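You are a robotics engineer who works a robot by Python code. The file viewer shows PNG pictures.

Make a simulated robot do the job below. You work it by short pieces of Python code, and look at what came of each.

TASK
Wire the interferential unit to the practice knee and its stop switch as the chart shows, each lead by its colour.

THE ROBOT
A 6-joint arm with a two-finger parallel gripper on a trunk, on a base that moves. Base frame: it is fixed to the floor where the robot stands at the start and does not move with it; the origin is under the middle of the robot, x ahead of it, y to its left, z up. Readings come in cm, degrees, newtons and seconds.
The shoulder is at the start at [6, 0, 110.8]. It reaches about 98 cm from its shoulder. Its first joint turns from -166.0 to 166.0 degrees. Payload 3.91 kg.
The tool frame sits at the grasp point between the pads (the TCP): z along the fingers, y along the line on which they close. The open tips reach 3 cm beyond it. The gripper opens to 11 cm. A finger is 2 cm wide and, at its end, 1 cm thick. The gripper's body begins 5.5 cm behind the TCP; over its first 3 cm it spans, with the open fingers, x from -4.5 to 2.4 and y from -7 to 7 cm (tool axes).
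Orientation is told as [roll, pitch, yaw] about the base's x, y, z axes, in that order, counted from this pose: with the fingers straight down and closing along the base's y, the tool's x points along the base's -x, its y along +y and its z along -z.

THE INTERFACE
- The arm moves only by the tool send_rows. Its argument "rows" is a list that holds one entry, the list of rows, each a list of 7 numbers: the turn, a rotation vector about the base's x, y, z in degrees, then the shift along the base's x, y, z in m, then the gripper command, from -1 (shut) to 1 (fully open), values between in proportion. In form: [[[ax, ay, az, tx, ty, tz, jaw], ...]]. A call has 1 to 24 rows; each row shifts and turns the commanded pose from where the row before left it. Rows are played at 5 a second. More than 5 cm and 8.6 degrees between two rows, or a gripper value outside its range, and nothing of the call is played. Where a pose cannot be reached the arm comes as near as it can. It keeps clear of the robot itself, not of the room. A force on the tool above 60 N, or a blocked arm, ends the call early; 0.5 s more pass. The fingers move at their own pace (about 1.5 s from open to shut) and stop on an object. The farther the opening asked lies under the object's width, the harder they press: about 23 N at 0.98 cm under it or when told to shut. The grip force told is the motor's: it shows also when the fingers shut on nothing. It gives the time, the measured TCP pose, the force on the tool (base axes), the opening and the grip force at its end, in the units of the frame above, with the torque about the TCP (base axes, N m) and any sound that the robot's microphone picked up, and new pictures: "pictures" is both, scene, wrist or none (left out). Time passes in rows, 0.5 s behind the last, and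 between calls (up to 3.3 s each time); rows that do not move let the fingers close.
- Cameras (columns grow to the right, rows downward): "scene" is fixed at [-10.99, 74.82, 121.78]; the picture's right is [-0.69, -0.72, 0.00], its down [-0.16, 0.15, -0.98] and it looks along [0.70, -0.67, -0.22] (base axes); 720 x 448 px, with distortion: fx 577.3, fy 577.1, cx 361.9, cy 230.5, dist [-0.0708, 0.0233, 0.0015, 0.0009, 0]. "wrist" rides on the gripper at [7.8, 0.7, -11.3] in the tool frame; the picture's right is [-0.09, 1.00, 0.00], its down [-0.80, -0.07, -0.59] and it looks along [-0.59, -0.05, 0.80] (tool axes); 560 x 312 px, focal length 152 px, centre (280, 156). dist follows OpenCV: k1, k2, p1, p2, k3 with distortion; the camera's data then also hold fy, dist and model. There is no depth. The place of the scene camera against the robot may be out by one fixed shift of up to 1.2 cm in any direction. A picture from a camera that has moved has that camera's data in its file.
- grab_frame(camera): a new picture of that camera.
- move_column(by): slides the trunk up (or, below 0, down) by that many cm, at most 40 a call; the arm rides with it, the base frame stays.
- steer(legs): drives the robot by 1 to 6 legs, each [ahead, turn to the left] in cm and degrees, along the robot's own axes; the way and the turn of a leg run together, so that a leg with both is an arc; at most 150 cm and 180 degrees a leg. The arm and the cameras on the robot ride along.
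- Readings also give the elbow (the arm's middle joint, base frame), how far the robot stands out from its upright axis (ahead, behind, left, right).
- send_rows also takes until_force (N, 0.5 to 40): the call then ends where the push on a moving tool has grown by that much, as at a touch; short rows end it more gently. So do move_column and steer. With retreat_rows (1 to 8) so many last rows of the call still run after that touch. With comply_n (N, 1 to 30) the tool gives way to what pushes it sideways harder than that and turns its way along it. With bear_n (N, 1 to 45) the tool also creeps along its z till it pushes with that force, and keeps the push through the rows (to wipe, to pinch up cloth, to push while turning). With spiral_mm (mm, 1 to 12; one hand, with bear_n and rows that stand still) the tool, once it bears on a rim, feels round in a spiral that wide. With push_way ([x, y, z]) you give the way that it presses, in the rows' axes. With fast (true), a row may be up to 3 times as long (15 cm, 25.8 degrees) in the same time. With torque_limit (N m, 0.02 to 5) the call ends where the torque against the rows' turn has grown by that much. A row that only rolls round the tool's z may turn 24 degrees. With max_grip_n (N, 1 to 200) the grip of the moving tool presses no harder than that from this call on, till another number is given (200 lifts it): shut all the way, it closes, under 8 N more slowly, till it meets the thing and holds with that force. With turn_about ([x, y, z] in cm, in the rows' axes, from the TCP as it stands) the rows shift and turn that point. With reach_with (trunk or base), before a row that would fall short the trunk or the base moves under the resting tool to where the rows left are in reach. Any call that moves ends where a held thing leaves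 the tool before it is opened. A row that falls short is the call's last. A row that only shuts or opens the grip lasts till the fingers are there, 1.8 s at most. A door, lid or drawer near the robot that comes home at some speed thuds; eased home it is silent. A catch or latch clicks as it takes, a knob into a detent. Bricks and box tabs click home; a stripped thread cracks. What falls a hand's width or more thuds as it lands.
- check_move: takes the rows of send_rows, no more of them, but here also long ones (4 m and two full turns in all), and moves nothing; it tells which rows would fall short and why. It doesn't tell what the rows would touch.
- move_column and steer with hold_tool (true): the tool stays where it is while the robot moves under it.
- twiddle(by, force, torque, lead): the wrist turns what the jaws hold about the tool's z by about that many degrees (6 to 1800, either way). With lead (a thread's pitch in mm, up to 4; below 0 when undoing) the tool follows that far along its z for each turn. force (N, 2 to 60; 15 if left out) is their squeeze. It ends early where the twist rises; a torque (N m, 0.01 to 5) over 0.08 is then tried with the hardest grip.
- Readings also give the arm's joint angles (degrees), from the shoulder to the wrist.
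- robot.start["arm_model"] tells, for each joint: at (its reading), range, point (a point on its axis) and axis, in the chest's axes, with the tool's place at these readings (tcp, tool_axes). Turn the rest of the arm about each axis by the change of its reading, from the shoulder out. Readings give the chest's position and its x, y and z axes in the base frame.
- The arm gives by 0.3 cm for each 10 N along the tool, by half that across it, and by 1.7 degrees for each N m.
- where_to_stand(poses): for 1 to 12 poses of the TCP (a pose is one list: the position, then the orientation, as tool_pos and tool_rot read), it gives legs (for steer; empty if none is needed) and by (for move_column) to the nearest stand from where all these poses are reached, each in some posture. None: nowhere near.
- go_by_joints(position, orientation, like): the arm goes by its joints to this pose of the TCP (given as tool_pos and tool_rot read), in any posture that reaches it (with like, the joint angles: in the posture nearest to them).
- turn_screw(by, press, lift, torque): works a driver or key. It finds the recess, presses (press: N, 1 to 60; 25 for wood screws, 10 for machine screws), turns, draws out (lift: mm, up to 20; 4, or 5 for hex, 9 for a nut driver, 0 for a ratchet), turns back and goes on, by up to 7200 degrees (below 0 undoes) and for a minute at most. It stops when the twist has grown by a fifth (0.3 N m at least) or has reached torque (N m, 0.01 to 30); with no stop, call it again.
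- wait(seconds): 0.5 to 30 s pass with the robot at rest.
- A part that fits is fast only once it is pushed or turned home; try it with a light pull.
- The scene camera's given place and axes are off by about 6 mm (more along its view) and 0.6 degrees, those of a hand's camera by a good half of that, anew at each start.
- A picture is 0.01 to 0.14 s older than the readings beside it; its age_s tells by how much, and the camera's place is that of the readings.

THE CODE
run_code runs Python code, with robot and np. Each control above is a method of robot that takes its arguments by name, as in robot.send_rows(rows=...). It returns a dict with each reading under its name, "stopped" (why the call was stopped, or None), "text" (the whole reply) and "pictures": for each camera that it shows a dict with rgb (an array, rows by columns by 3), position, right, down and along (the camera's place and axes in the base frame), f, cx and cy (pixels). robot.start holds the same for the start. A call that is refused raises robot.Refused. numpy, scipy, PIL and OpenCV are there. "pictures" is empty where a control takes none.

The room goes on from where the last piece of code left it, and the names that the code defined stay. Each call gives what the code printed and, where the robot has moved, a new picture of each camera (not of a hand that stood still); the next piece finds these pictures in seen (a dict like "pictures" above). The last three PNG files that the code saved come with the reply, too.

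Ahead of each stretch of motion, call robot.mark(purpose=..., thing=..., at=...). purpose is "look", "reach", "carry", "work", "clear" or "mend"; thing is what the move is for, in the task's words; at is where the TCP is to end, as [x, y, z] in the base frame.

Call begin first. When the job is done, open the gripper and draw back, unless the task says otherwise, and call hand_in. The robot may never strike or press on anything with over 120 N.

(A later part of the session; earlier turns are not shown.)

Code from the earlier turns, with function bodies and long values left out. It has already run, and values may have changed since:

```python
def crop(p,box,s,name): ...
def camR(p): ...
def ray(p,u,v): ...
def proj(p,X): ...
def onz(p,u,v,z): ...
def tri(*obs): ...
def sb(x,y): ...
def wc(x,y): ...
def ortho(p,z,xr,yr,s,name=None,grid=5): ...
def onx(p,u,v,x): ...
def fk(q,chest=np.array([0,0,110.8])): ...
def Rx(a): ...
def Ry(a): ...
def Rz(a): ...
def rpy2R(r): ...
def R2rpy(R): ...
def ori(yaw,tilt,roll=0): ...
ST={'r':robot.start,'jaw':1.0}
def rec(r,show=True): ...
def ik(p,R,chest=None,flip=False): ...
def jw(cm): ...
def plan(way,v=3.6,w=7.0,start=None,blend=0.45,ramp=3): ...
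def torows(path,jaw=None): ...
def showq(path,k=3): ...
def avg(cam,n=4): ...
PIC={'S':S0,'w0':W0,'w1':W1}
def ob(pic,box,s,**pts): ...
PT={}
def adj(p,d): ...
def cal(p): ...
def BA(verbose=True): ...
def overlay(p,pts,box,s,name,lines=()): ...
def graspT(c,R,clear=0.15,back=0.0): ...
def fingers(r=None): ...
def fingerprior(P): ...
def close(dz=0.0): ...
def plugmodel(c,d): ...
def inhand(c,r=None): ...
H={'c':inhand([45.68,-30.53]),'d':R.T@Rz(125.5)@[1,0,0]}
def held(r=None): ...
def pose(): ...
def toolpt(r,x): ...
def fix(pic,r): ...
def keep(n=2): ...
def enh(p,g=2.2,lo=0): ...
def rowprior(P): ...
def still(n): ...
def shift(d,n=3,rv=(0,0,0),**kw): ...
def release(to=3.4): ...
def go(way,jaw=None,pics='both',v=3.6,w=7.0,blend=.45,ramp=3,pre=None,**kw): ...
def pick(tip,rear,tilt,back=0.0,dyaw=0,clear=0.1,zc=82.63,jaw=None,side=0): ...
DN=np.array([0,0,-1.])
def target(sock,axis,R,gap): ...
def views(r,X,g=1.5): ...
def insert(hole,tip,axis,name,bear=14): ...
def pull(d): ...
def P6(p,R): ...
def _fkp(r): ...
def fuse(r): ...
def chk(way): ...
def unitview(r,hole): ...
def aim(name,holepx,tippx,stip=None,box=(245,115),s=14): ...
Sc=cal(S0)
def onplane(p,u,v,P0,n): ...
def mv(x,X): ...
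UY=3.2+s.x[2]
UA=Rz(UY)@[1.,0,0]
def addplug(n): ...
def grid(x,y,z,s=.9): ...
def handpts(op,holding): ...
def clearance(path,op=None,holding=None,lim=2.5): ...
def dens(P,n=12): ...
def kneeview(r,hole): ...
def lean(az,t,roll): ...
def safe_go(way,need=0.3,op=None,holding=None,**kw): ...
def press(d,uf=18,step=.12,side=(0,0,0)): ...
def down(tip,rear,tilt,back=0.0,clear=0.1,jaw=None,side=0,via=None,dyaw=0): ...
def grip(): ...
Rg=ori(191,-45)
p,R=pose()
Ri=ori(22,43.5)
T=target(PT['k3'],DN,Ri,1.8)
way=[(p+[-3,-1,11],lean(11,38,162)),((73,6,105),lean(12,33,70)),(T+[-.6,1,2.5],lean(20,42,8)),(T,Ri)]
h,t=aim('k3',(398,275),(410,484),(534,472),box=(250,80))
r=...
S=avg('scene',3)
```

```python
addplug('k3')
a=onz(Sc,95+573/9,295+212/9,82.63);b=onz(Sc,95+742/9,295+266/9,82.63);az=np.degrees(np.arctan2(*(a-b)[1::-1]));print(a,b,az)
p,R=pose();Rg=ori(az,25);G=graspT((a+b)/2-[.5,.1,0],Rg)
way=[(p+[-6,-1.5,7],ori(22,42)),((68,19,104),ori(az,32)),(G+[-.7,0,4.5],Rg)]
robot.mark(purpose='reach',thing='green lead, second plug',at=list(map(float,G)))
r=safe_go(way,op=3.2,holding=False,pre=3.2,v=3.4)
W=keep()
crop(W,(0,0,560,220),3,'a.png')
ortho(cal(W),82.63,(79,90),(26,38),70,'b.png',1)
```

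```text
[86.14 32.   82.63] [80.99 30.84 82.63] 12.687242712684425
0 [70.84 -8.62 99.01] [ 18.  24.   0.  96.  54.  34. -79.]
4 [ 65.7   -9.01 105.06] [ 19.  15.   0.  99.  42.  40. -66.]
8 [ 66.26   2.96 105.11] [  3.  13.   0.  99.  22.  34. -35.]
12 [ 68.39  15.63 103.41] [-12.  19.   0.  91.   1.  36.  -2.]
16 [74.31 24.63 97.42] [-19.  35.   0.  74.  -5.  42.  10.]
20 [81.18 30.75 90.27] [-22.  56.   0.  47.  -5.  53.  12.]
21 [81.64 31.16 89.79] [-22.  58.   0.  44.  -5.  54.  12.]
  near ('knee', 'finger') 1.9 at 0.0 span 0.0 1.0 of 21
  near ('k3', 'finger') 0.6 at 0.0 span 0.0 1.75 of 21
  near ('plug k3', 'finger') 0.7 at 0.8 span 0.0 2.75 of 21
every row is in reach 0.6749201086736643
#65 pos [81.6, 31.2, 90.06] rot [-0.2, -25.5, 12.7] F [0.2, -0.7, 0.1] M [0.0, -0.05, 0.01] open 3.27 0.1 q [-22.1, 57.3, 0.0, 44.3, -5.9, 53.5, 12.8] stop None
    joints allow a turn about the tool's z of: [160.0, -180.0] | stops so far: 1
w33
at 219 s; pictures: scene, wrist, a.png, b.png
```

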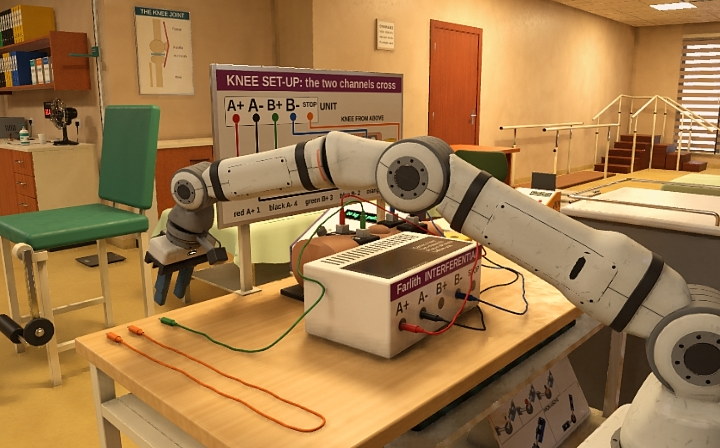

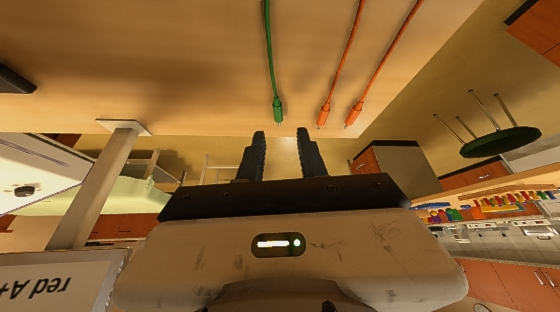

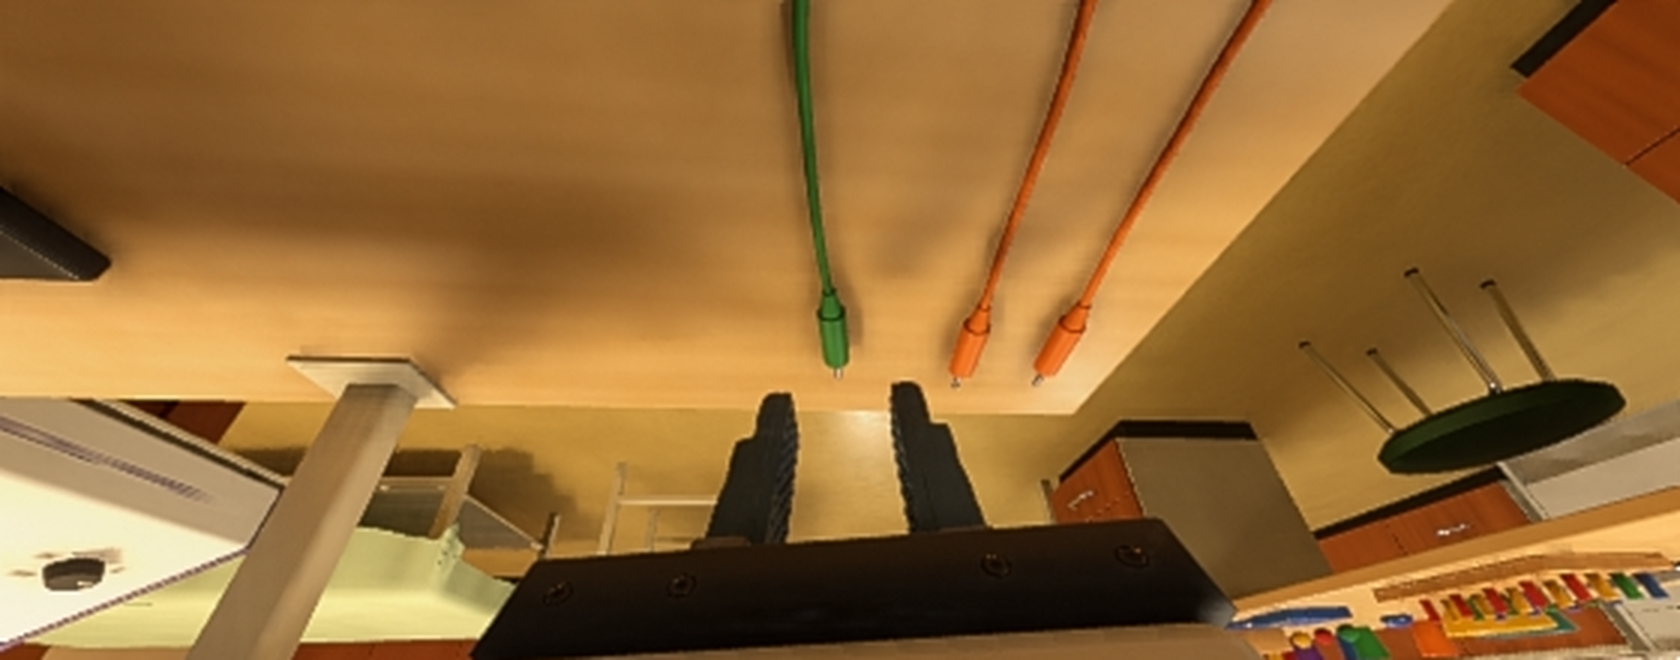

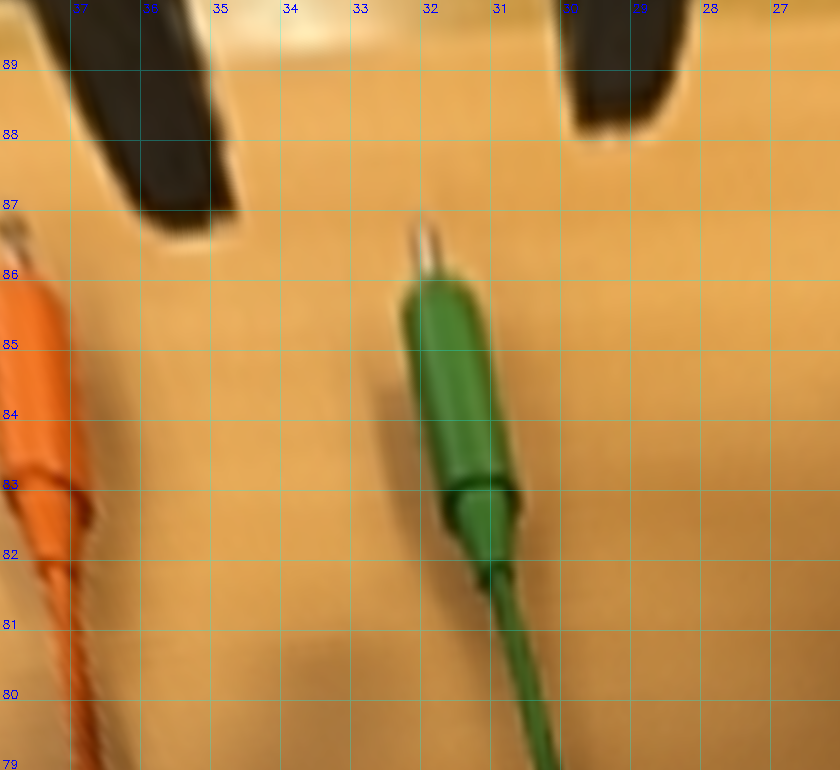

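```python
r=pick((86.75,31.96),(81.5,30.9),25,back=.4)
# the red cable in front of the unit
w29=cal(PIC['w29']);sc=dens(np.array([(345,825),(440,845),(540,815),(620,730),(690,620),(740,510),(775,400),(785,290),(825,170),(835,25)])/9+[385,240])
for u in [(790,285),(700,280),(600,305),(500,345),(400,390),(300,440),(220,510),(100,575),(10,640)]:
    X,e=min((tri((w29,u[0]/3,u[1]/3),(Sc,*a)) for a in sc),key=lambda a:a[1][0]);print(X,Rz(-UY)@(X-PT['hBp']),e)
```

```text
len 5.355940627004747 az 11.41483125742525 c [84.03 31.41]
#66 pos [82.94, 31.28, 85.0] rot [0.0, -25.1, 11.5] F [-0.4, 0.2, -1.4] M [0.02, 0.02, -0.04] open 3.27 0.0 q [-21.6, 62.5, 0.0, 41.3, -5.8, 51.6, 13.5] stop None
    joints allow a turn about the tool's z of: [160.0, -180.0] | stops so far: 1
#67 pos [82.98, 31.28, 85.03] rot [0.0, -25.1, 11.5] F [0.2, 0.4, 0.0] M [0.01, 0.0, 0.02] open 1.1 23.3 q [-21.6, 62.6, 0.0, 41.0, -5.7, 51.8, 13.5] stop None
    mean force: [-0.18, -0.3, 0.29] | joints allow a turn about the tool's z of: [160.0, -180.0] | stops so far: 1
{'c': array([0.1 , 0.  , 2.66]), 'd': array([-0.91,  0.  ,  0.43]), 'tip': array([-2.43,  0.  ,  3.85]), 'hole': array([72.93, -7.74, 95.86]), 'ax': array([ 0.,  0., -1.])}
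w34
[ 32.82   9.27 100.59] [-12.59  13.45  13.64] [0. 0.]
[40.16  5.84 86.73] [-5.87  8.92 -0.22] [0.01 0.01]
[40.89  3.   87.06] [-5.6   6.    0.11] [0.01 0.01]
[ 30.53  12.58 103.28] [-14.34  17.08  16.33] [0. 0.]
[43.77 -3.79 87.74] [-3.8  -1.15  0.79] [0.01 0.01]
[43.65 -4.99 90.07] [-4.1  -2.32  3.12] [0.01 0.01]
[ 78.29 -54.56  69.62] [ 22.42 -56.66 -17.33] [0.01 0.01]
[44.14 -6.88 93.92] [-3.92 -4.26  6.97] [0.02 0.02]
[  9.12  47.29 107.48] [-30.11  54.69  20.53] [0. 0.]
at 222 s; pictures: scene, wrist, a.png, b.png
```

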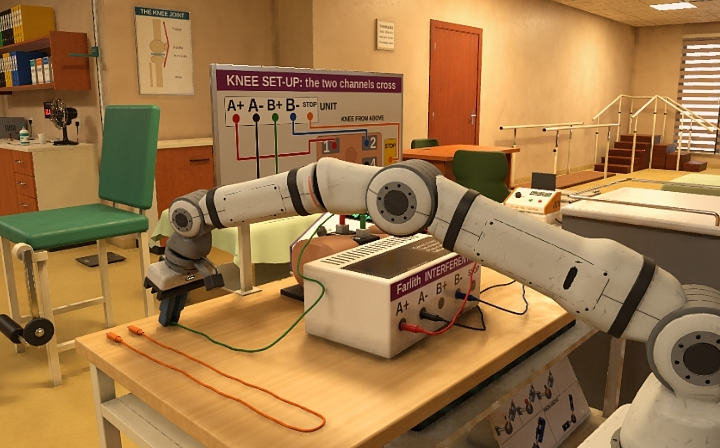

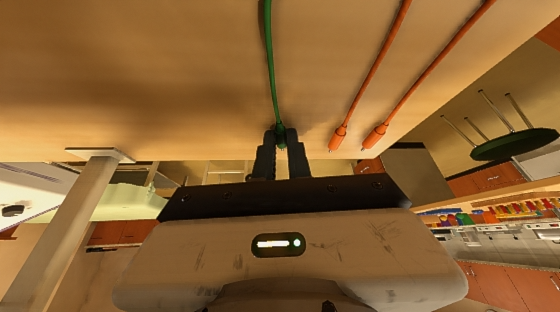

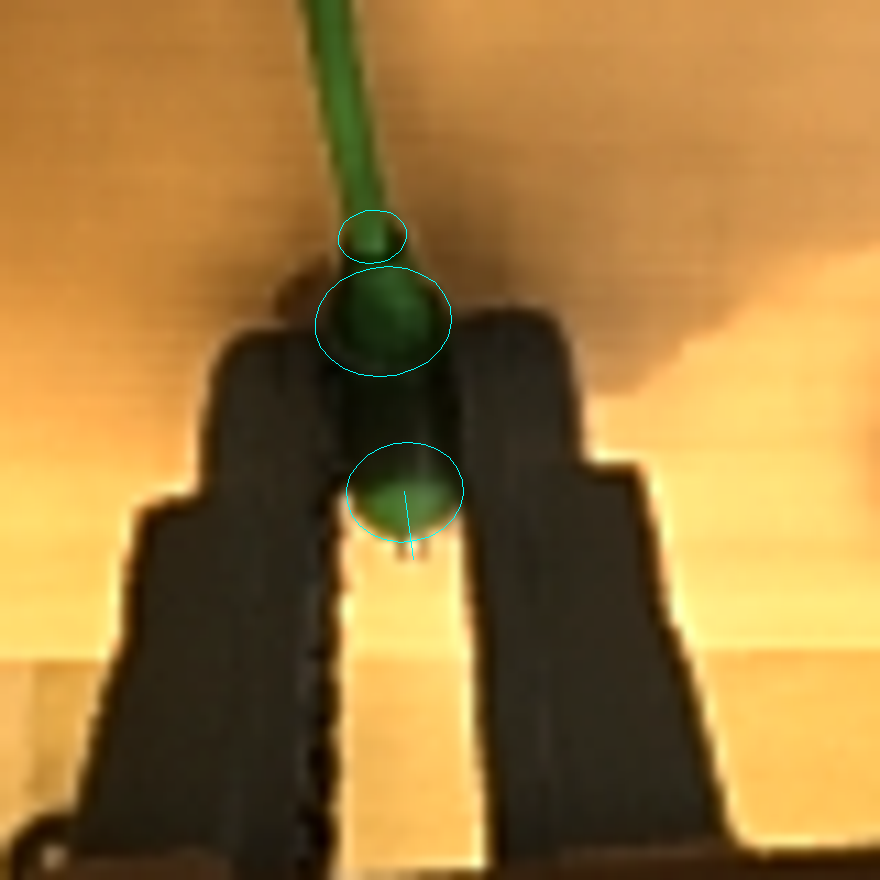

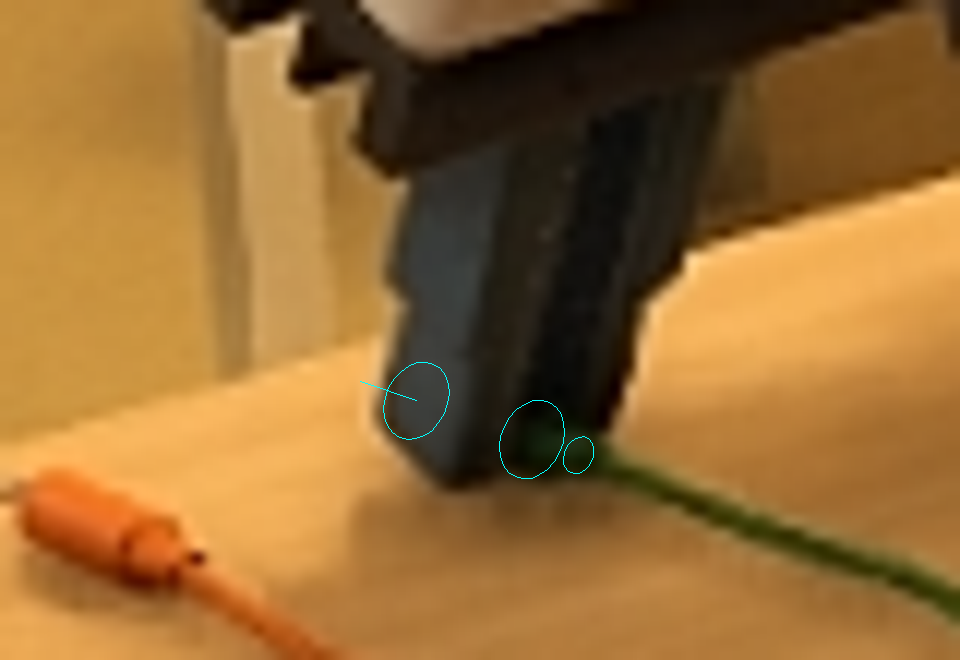

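```python
p,R=pose();Ri=ori(UY,26.5);T=target(PT['hBp'],UA,Ri,1.0)
way=[(p+[-5,-1.5,12],ori(9,27)),((57,12,107),ori(-15,26)),(T+[-.2,0,12],ori(UY-6,26.5)),(T,Ri)]
robot.mark(purpose='carry',thing='green lead to B+',at=list(map(float,T+UA*2.4)))
path=plan(way,v=3.7);print(len(path))
r=safe_go(way,v=3.7,need=.4)
if r: W=unitview(r,PT['hBp'])
```

```text
25
0 [82.99 31.28 85.08] [-22.  62.   0.  42.  -6.  51.  14.]
4 [79.25 30.06 93.73] [-22.  50.   0.  54.  -8.  51.  17.]
8 [ 70.32  23.28 100.71] [-21.  29.   0.  78. -13.  48.  28.]
12 [ 60.15  14.59 105.08] [-18.  11.   0.  98. -16.  48.  37.]
16 [ 50.31   5.25 104.41] [ -8.  -5.   0. 119. -10.  42.  21.]
20 [42.64 -2.54 98.59] [ 10. -13.   0. 136.  11.  32. -21.]
24 [42.51 -2.82 89.31] [ 12.  -3.   0. 144.  32.  17. -49.]
  near ('table', 'finger') -0.1 at 0.0 span 0.0 1.75 of 24
  near ('table', 'plug') 0.0 at 0.0 span 0.0 1.75 of 24
  near ('unit', 'plug') 1.0 at 20.5 span 19.75 24.0 of 24
every row is in reach 0.5073123175976657
#68 pos [42.51, -2.76, 89.58] rot [0.2, -26.2, 8.4] F [3.0, 7.4, 5.5] M [0.18, -0.02, -0.12] open 1.1 23.3 q [11.9, -3.3, 0.0, 143.5, 30.6, 17.3, -47.0] stop None
    joints allow a turn about the tool's z of: [220.0, -120.0] | stops so far: 1
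w35
(np.int64(417), np.int64(285), np.int64(497), np.int64(325))
at 227 s; pictures: scene, wrist, a.png, b.png, c.png
```

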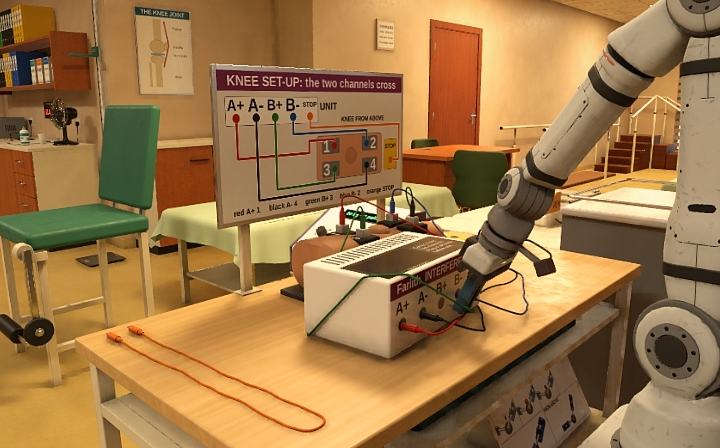

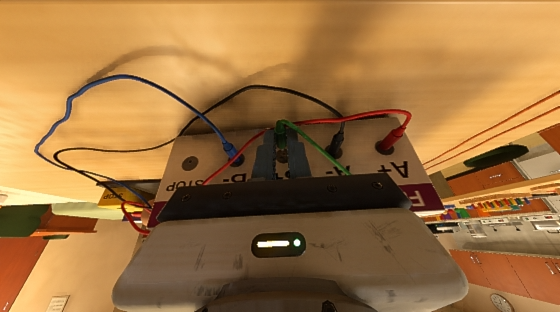

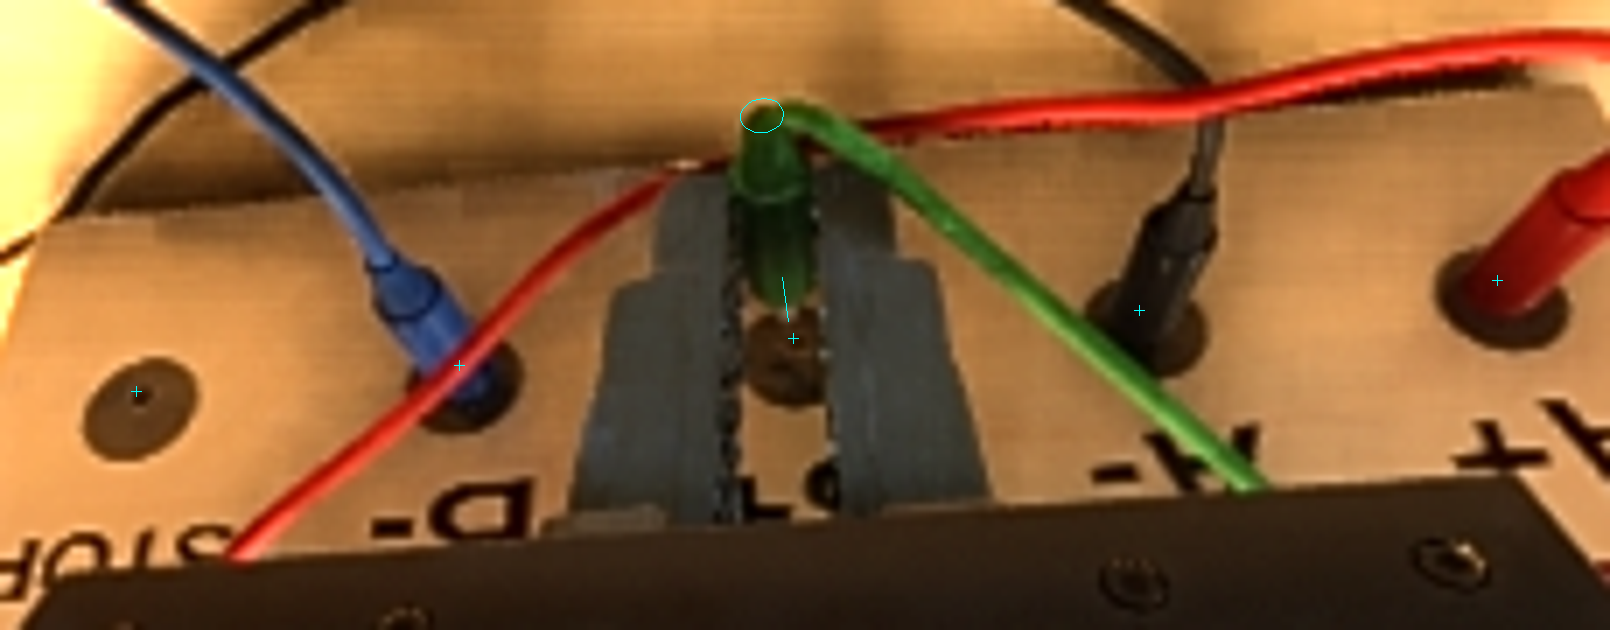

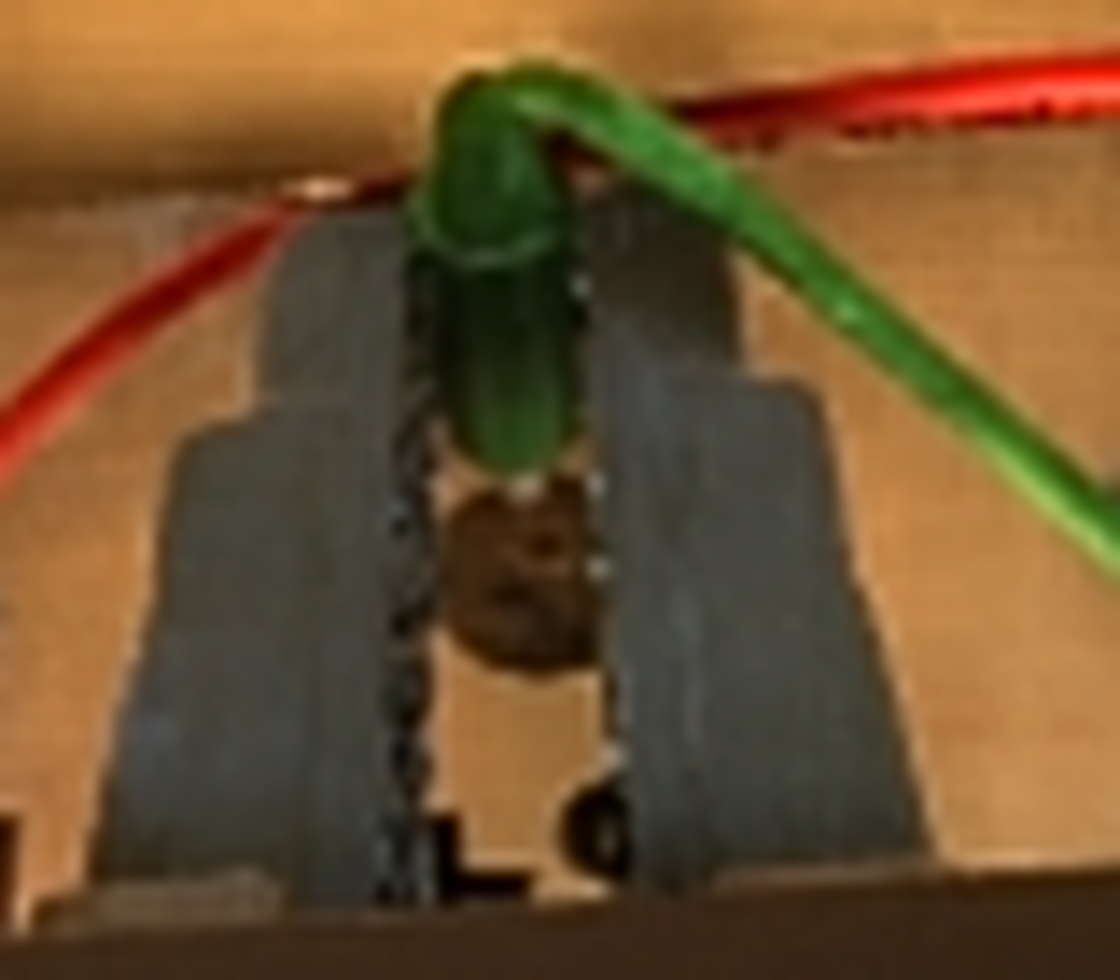

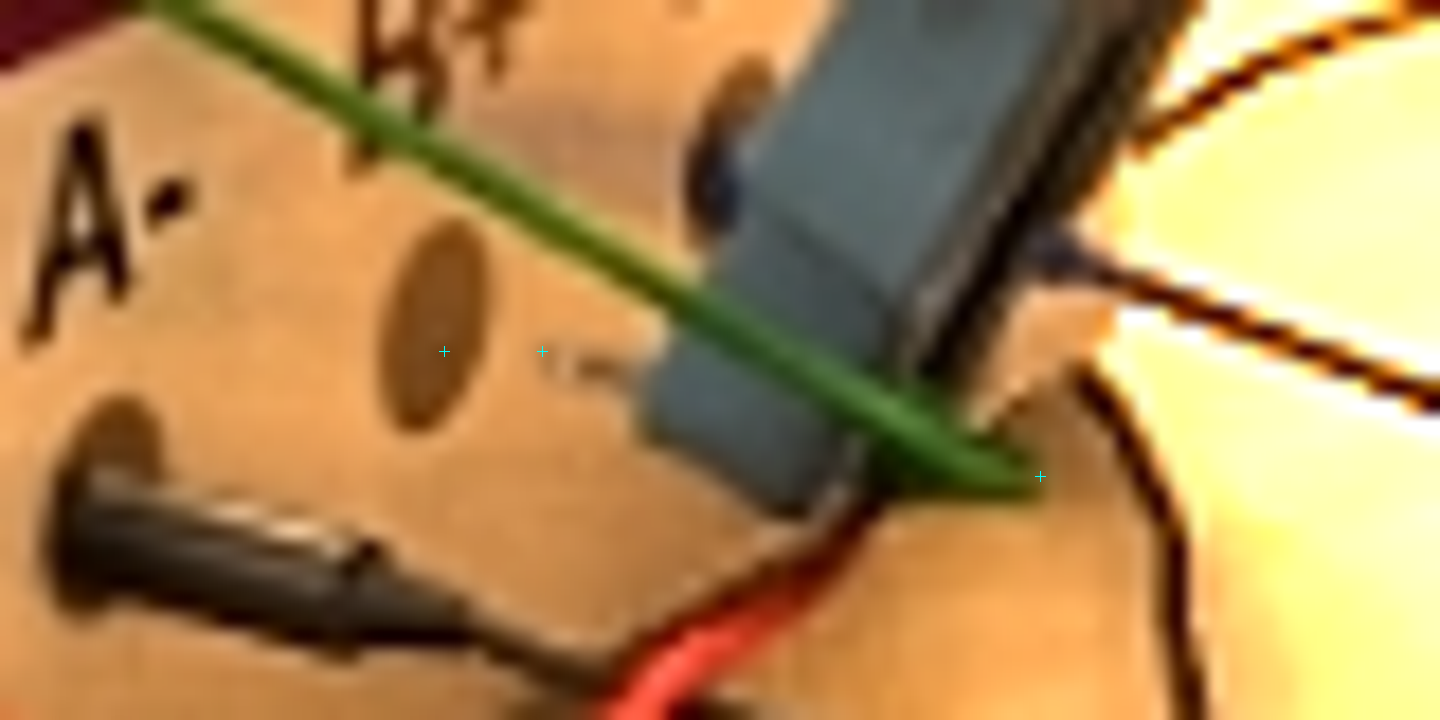

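```python
S=ST['S']
crop(S,(275,180,485,365),6,'a.png')
crop(enh(S,1.3),(285,300,355,360),14,'b.png')
overlay(S,[PT[n] for n in('k1','k2','k3','k4')],(325,180,435,250),12,'c.png')
```

```text
at 227 s; pictures: a.png, b.png, c.png
```

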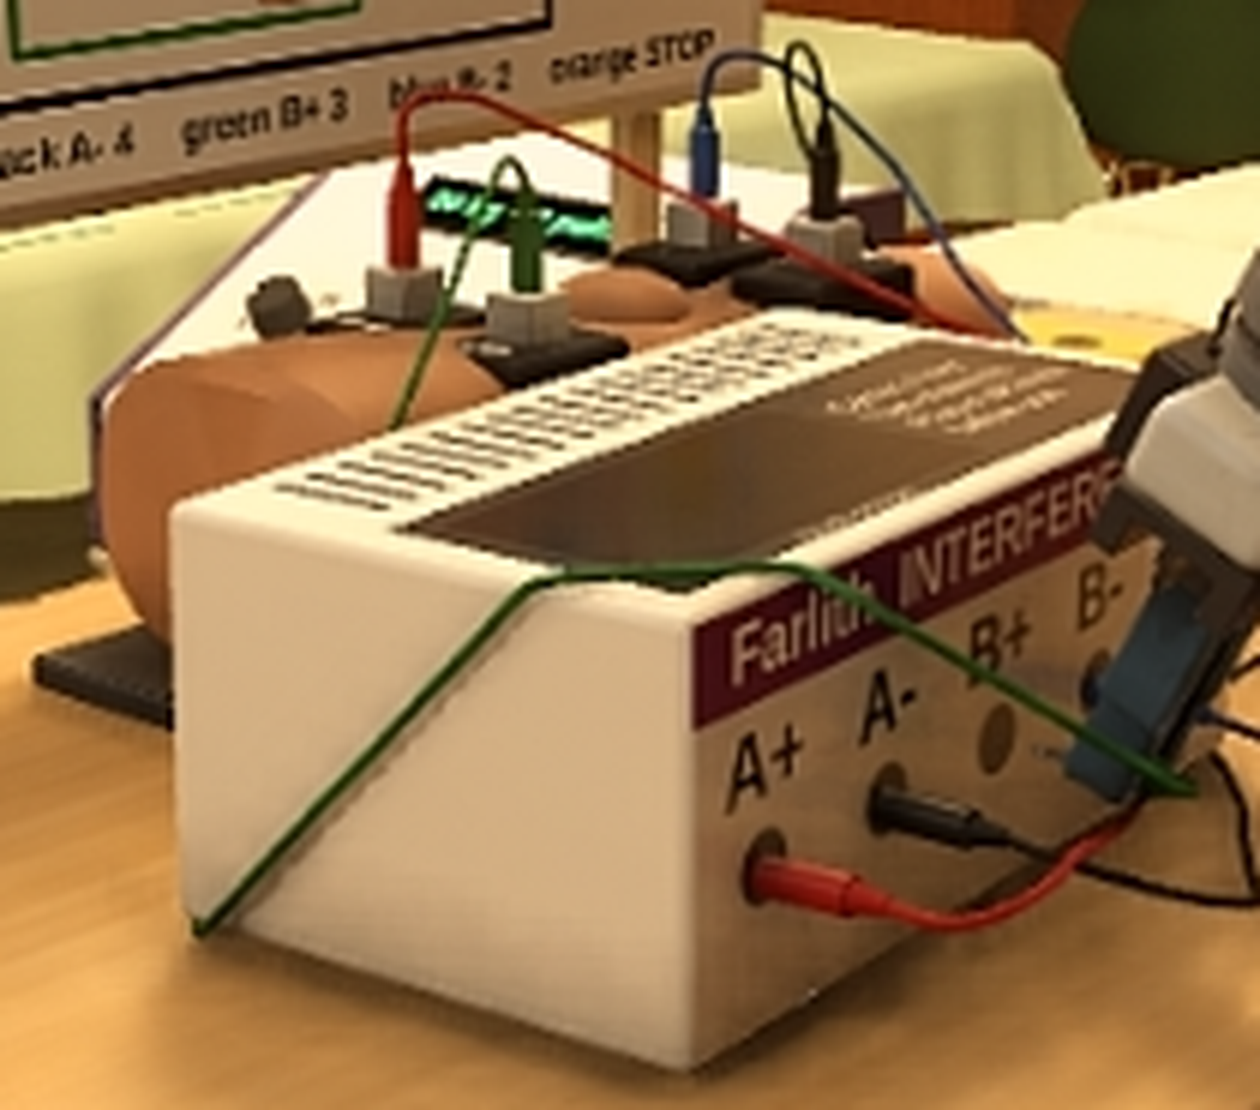

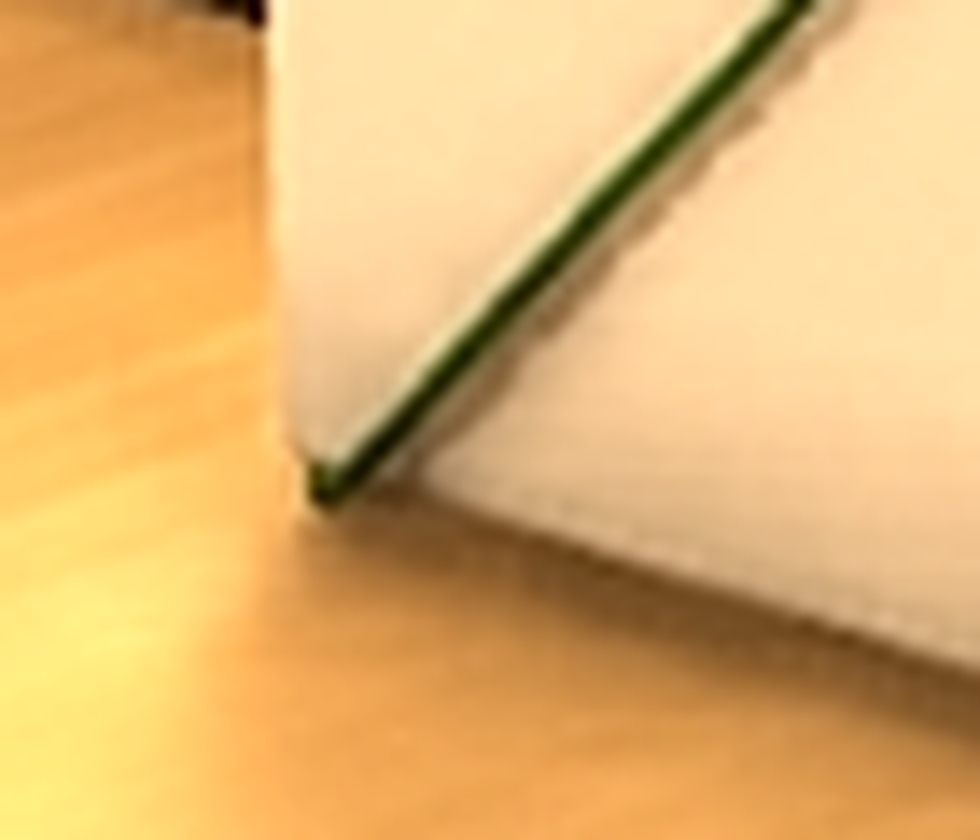

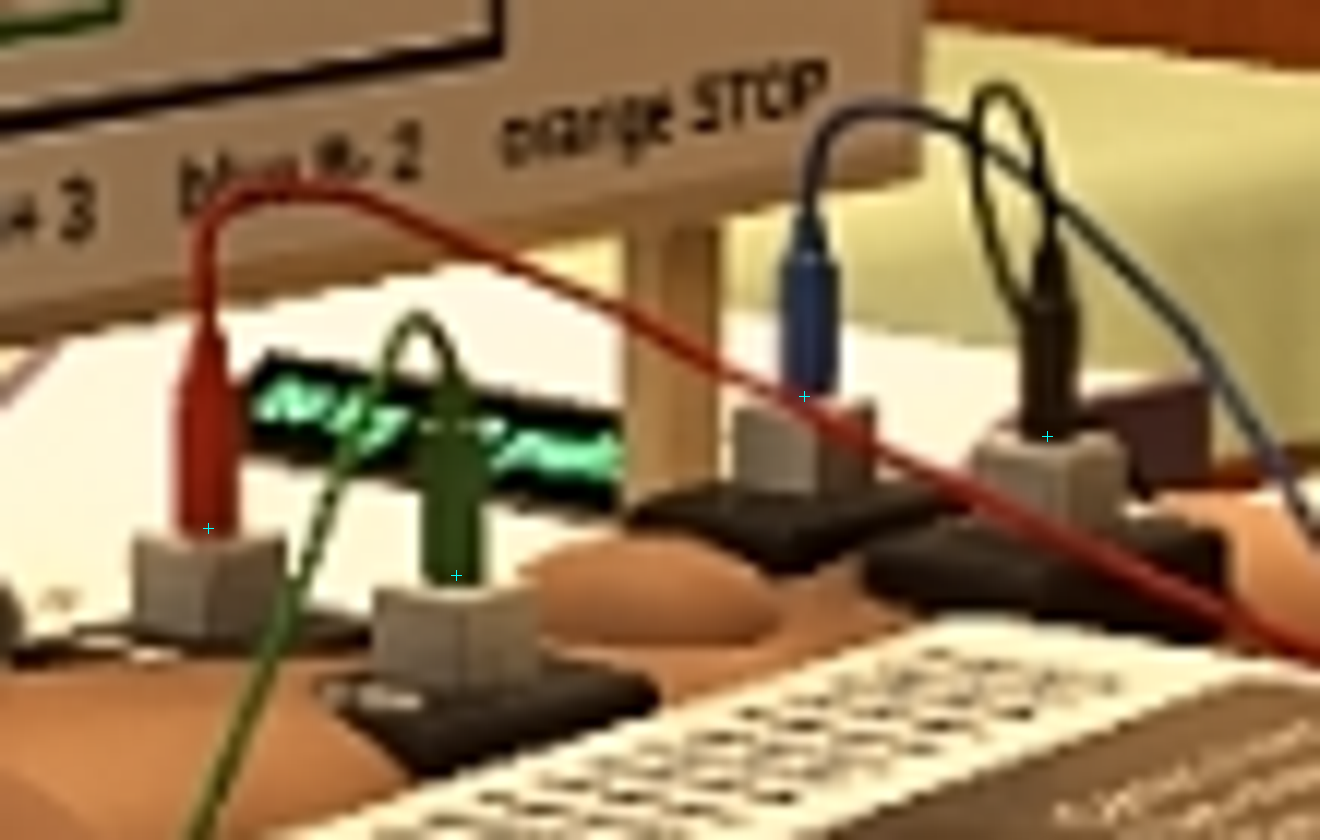

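```python
p,R=pose()
robot.mark(purpose='mend',thing='green lead caught under the unit',at=[79,42,107])
r=safe_go([(p+[0,3,12],R),((60,24,106),ori(22,40)),((79,42,107),ori(35,56))],v=3.4,need=.4)
crop(r['pictures']['scene'],(120,160,540,400),3.6,'a.png')
overlay(enh(keep(),1.3),[],(245,100,325,180),9,'g.png',held())
```

```text
0 [42.48 -2.85 89.54] [ 12.  -3.   0. 144.  31.  17. -47.]
4 [42.62 -0.52 98.15] [  7. -13.   0. 136.  13.  32. -25.]
8 [ 48.41   8.22 103.05] [ -7.  -9.   0. 125.   6.  33.  -9.]
12 [ 56.36  18.85 104.98] [-18.   3.   0. 112.   1.  28.  -0.]
16 [ 65.18  28.8  106.22] [-24.  17.   0.  95.   2.  24.  -2.]
20 [ 74.86  38.08 106.78] [-26.  33.   0.  72.  11.  23. -13.]
23 [ 79.  42. 107.] [-27.  42.   0.  58.  14.  25. -17.]
  near ('unit', 'plug') 0.7 at 3.8 span 0.0 4.75 of 23
  near ('unit', 'finger') 2.3 at 3.8 span 3.25 4.0 of 23
every row is in reach 0.686445981143609
#69 pos [78.9, 41.85, 106.86] rot [-0.6, -55.7, 35.6] F [0.2, -0.4, 0.4] M [-0.01, -0.01, -0.01] open 1.1 22.7 q [-27.0, 42.2, 0.0, 57.4, 13.4, 25.4, -16.5] stop None
    joints allow a turn about the tool's z of: [190.0, -150.0] | stops so far: 1
w36
at 232 s; pictures: scene, wrist, a.png, g.png
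```

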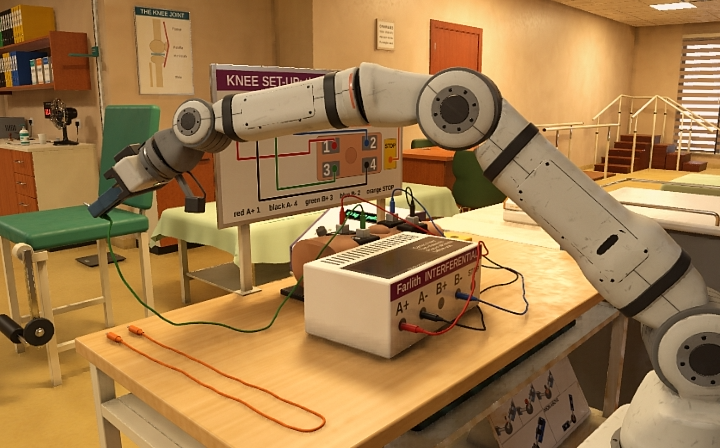

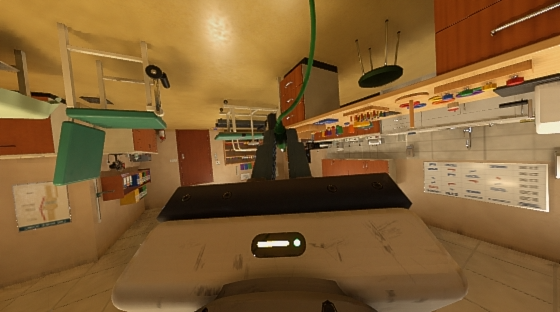

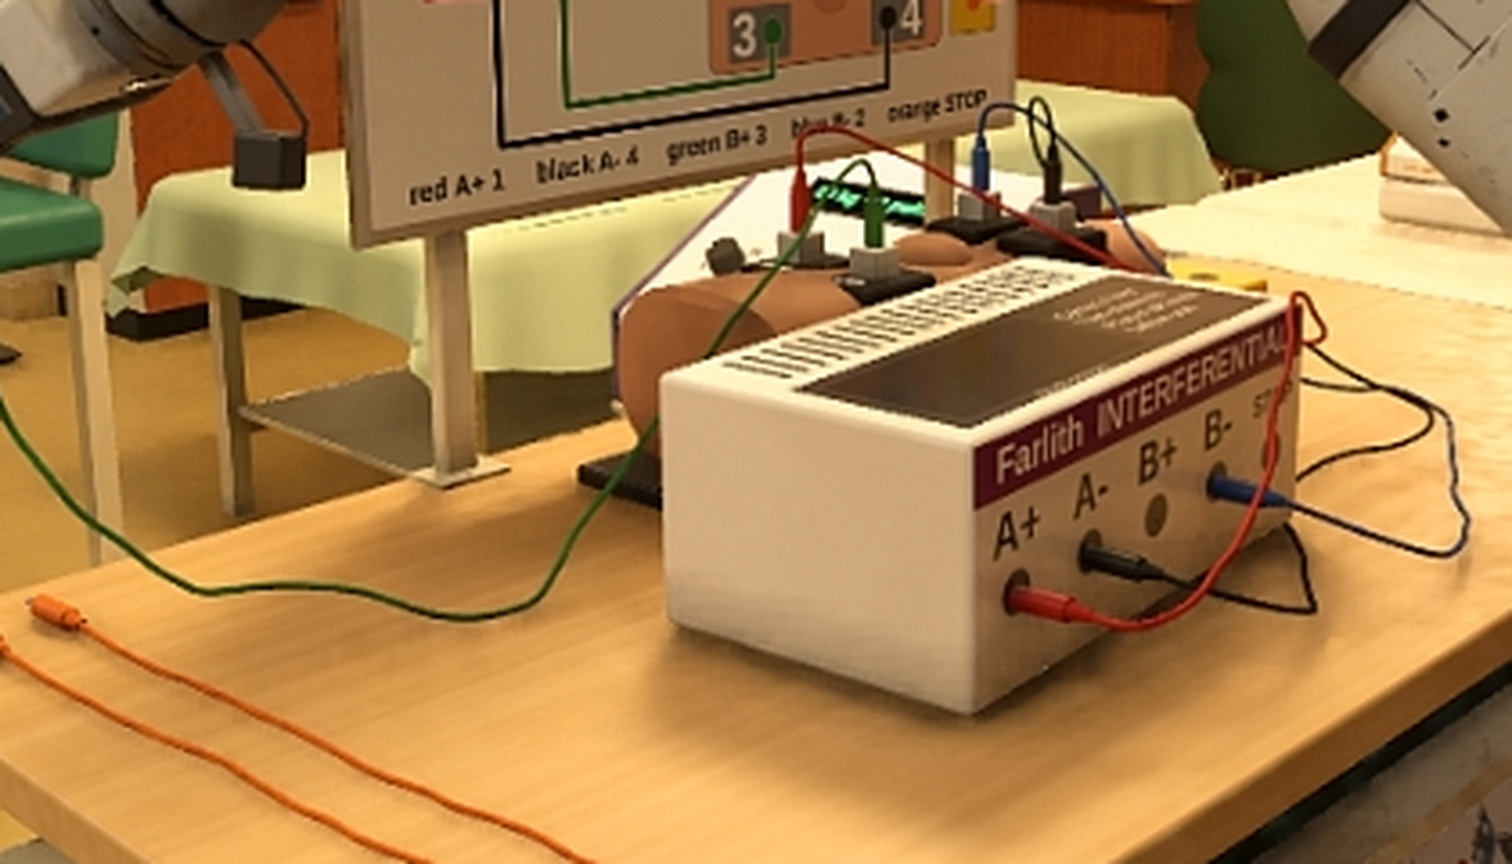

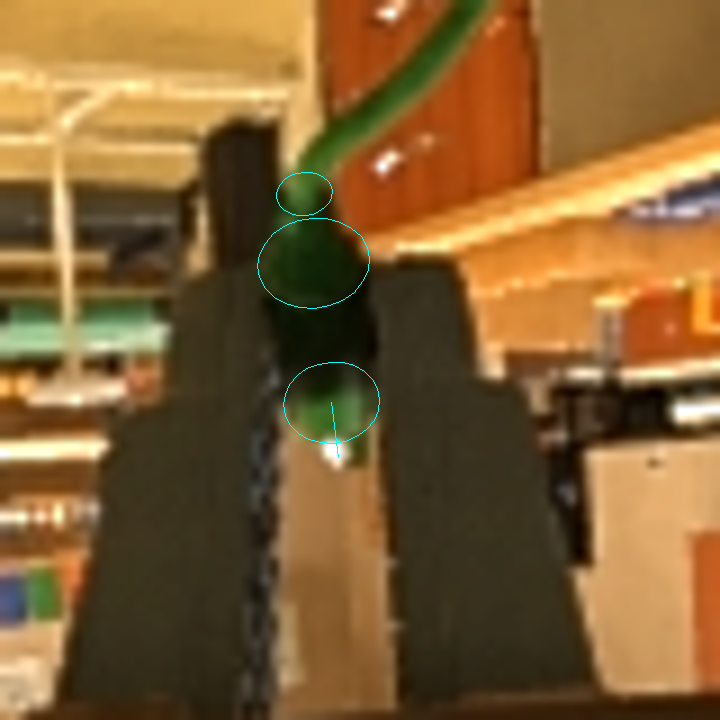

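```python
robot.mark(purpose='carry',thing='green lead to B+',at=list(map(float,T+UA*2.4)))
r=safe_go([((63,25,138),ori(15,58)),((44,4,130),ori(-5,38)),(T+[-.3,1,19],ori(-3,28))],v=4.4,need=.4,ramp=2.5)
crop(r['pictures']['scene'],(260,150,560,380),4.5,'a.png')
```

```text
0 [ 78.95  41.89 106.86] [-27.  42.   0.  58.  14.  25. -17.]
4 [ 74.25  36.91 116.04] [-27.  29.   0.  66.   3.  28.  -4.]
8 [ 67.24  29.49 129.49] [-26.  15.   0.  66.  -8.  42.   9.]
12 [ 58.57  20.09 135.31] [-23.   2.   0.  71. -12.  55.  16.]
16 [ 48.06   8.41 131.3 ] [-14. -14.   0.  89. -11.  64.  17.]
20 [ 43.12   1.14 119.34] [ -1. -21.   0. 111.  -4.  58.   7.]
24 [ 42.21  -1.82 108.31] [  6. -20.   0. 125.   1.  46.  -3.]
every row is in reach 9
#70 pos [42.22, -1.87, 108.52] rot [0.1, -28.3, -2.9] F [-0.4, 0.6, -1.6] M [-0.01, 0.03, 0.0] open 1.1 23.3 q [6.2, -19.8, 0.0, 125.2, 1.7, 46.3, -3.2] stop None
    joints allow a turn about the tool's z of: [170.0, -170.0] | stops so far: 1
at 237 s; pictures: scene, wrist, a.png
```

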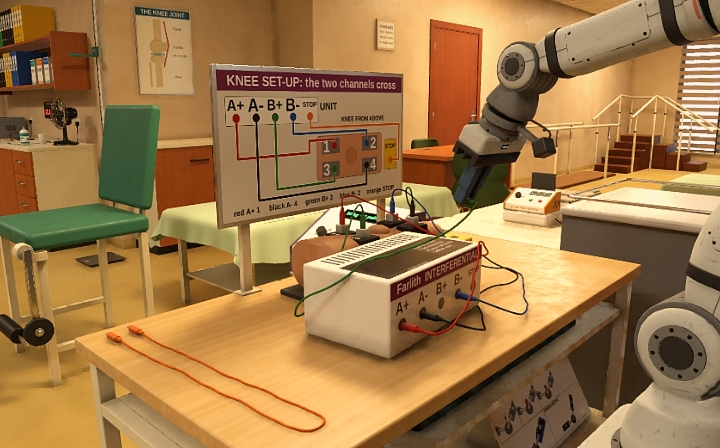

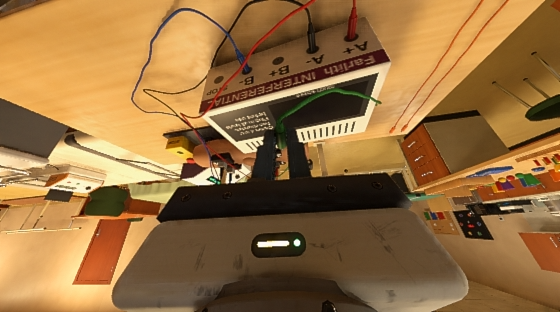

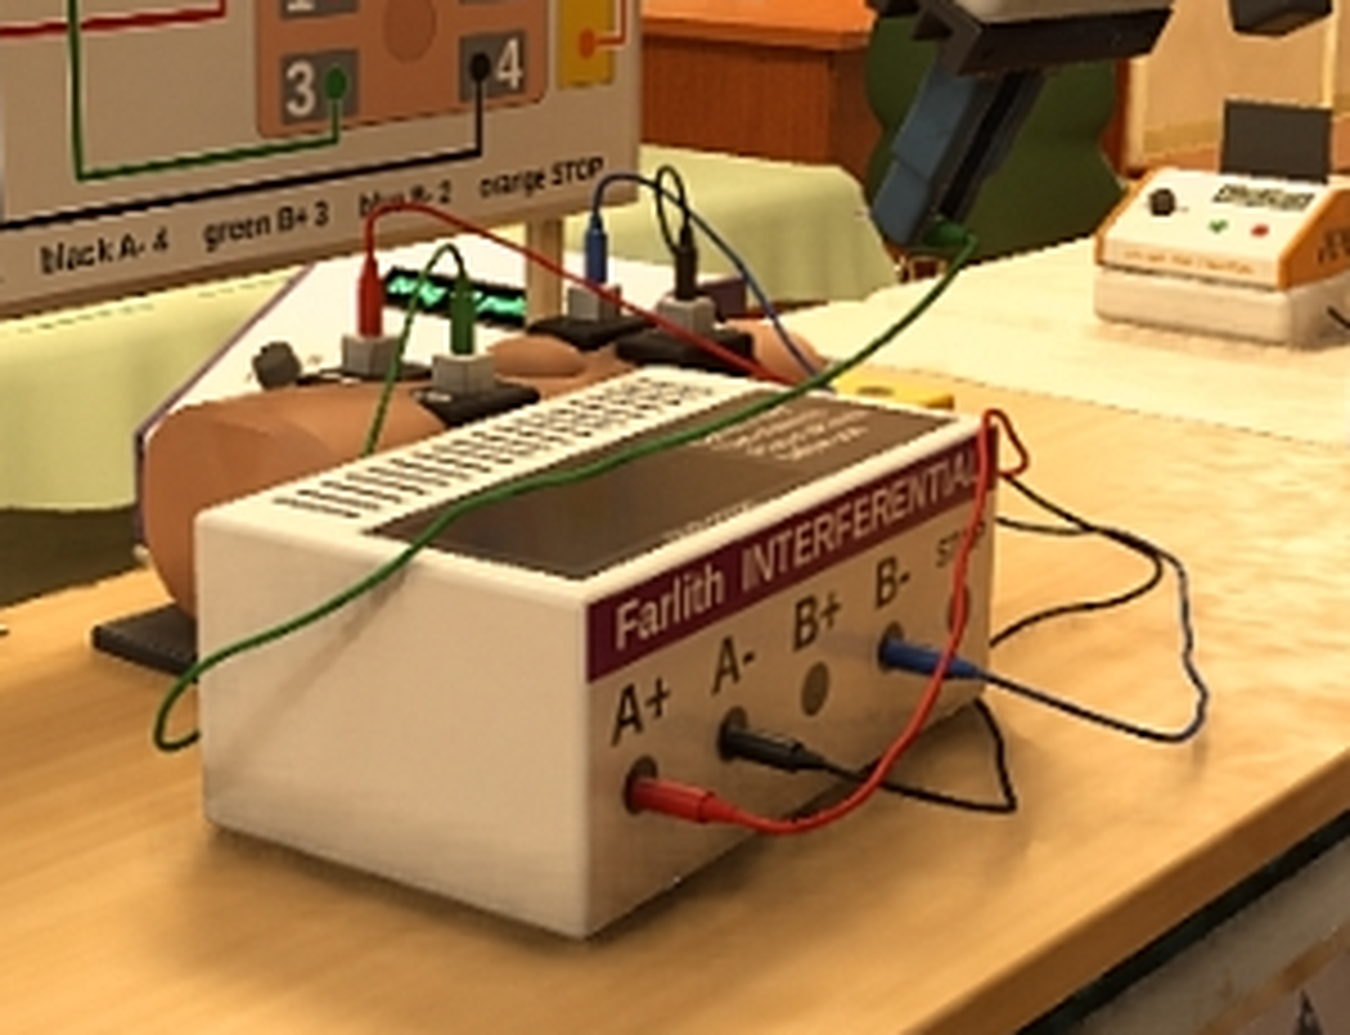

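```python
r=safe_go([(T+[-.3,0,8],ori(UY-2,26.5)),(T,Ri)],v=2.6,need=.4)
W=unitview(r,PT['hBp'])
crop(ST['S'],(275,180,515,365),5,'a.png')
```

```text
0 [ 42.31  -1.89 108.45] [  6. -20.   0. 125.   2.  46.  -3.]
4 [ 42.25  -2.47 101.47] [ 10. -16.   0. 133.   9.  36. -18.]
8 [42.43 -2.82 91.38] [ 12.  -6.   0. 142.  25.  20. -42.]
10 [42.51 -2.82 89.31] [ 12.  -3.   0. 144.  32.  17. -49.]
  near ('unit', 'plug') 1.0 at 10.0 span 5.0 10.0 of 10
every row is in reach 1.0361869793635918
#71 pos [42.4, -2.65, 89.32] rot [0.0, -26.5, 8.7] F [-0.6, -0.3, -0.8] M [0.04, -0.02, -0.01] open 1.1 23.2 q [11.7, -3.1, 0.0, 144.0, 32.2, 16.3, -48.7] stop None
    joints allow a turn about the tool's z of: [220.0, -120.0] | stops so far: 1
w37
(np.int64(417), np.int64(285), np.int64(497), np.int64(325))
at 240 s; pictures: scene, wrist, b.png, c.png, a.png
```

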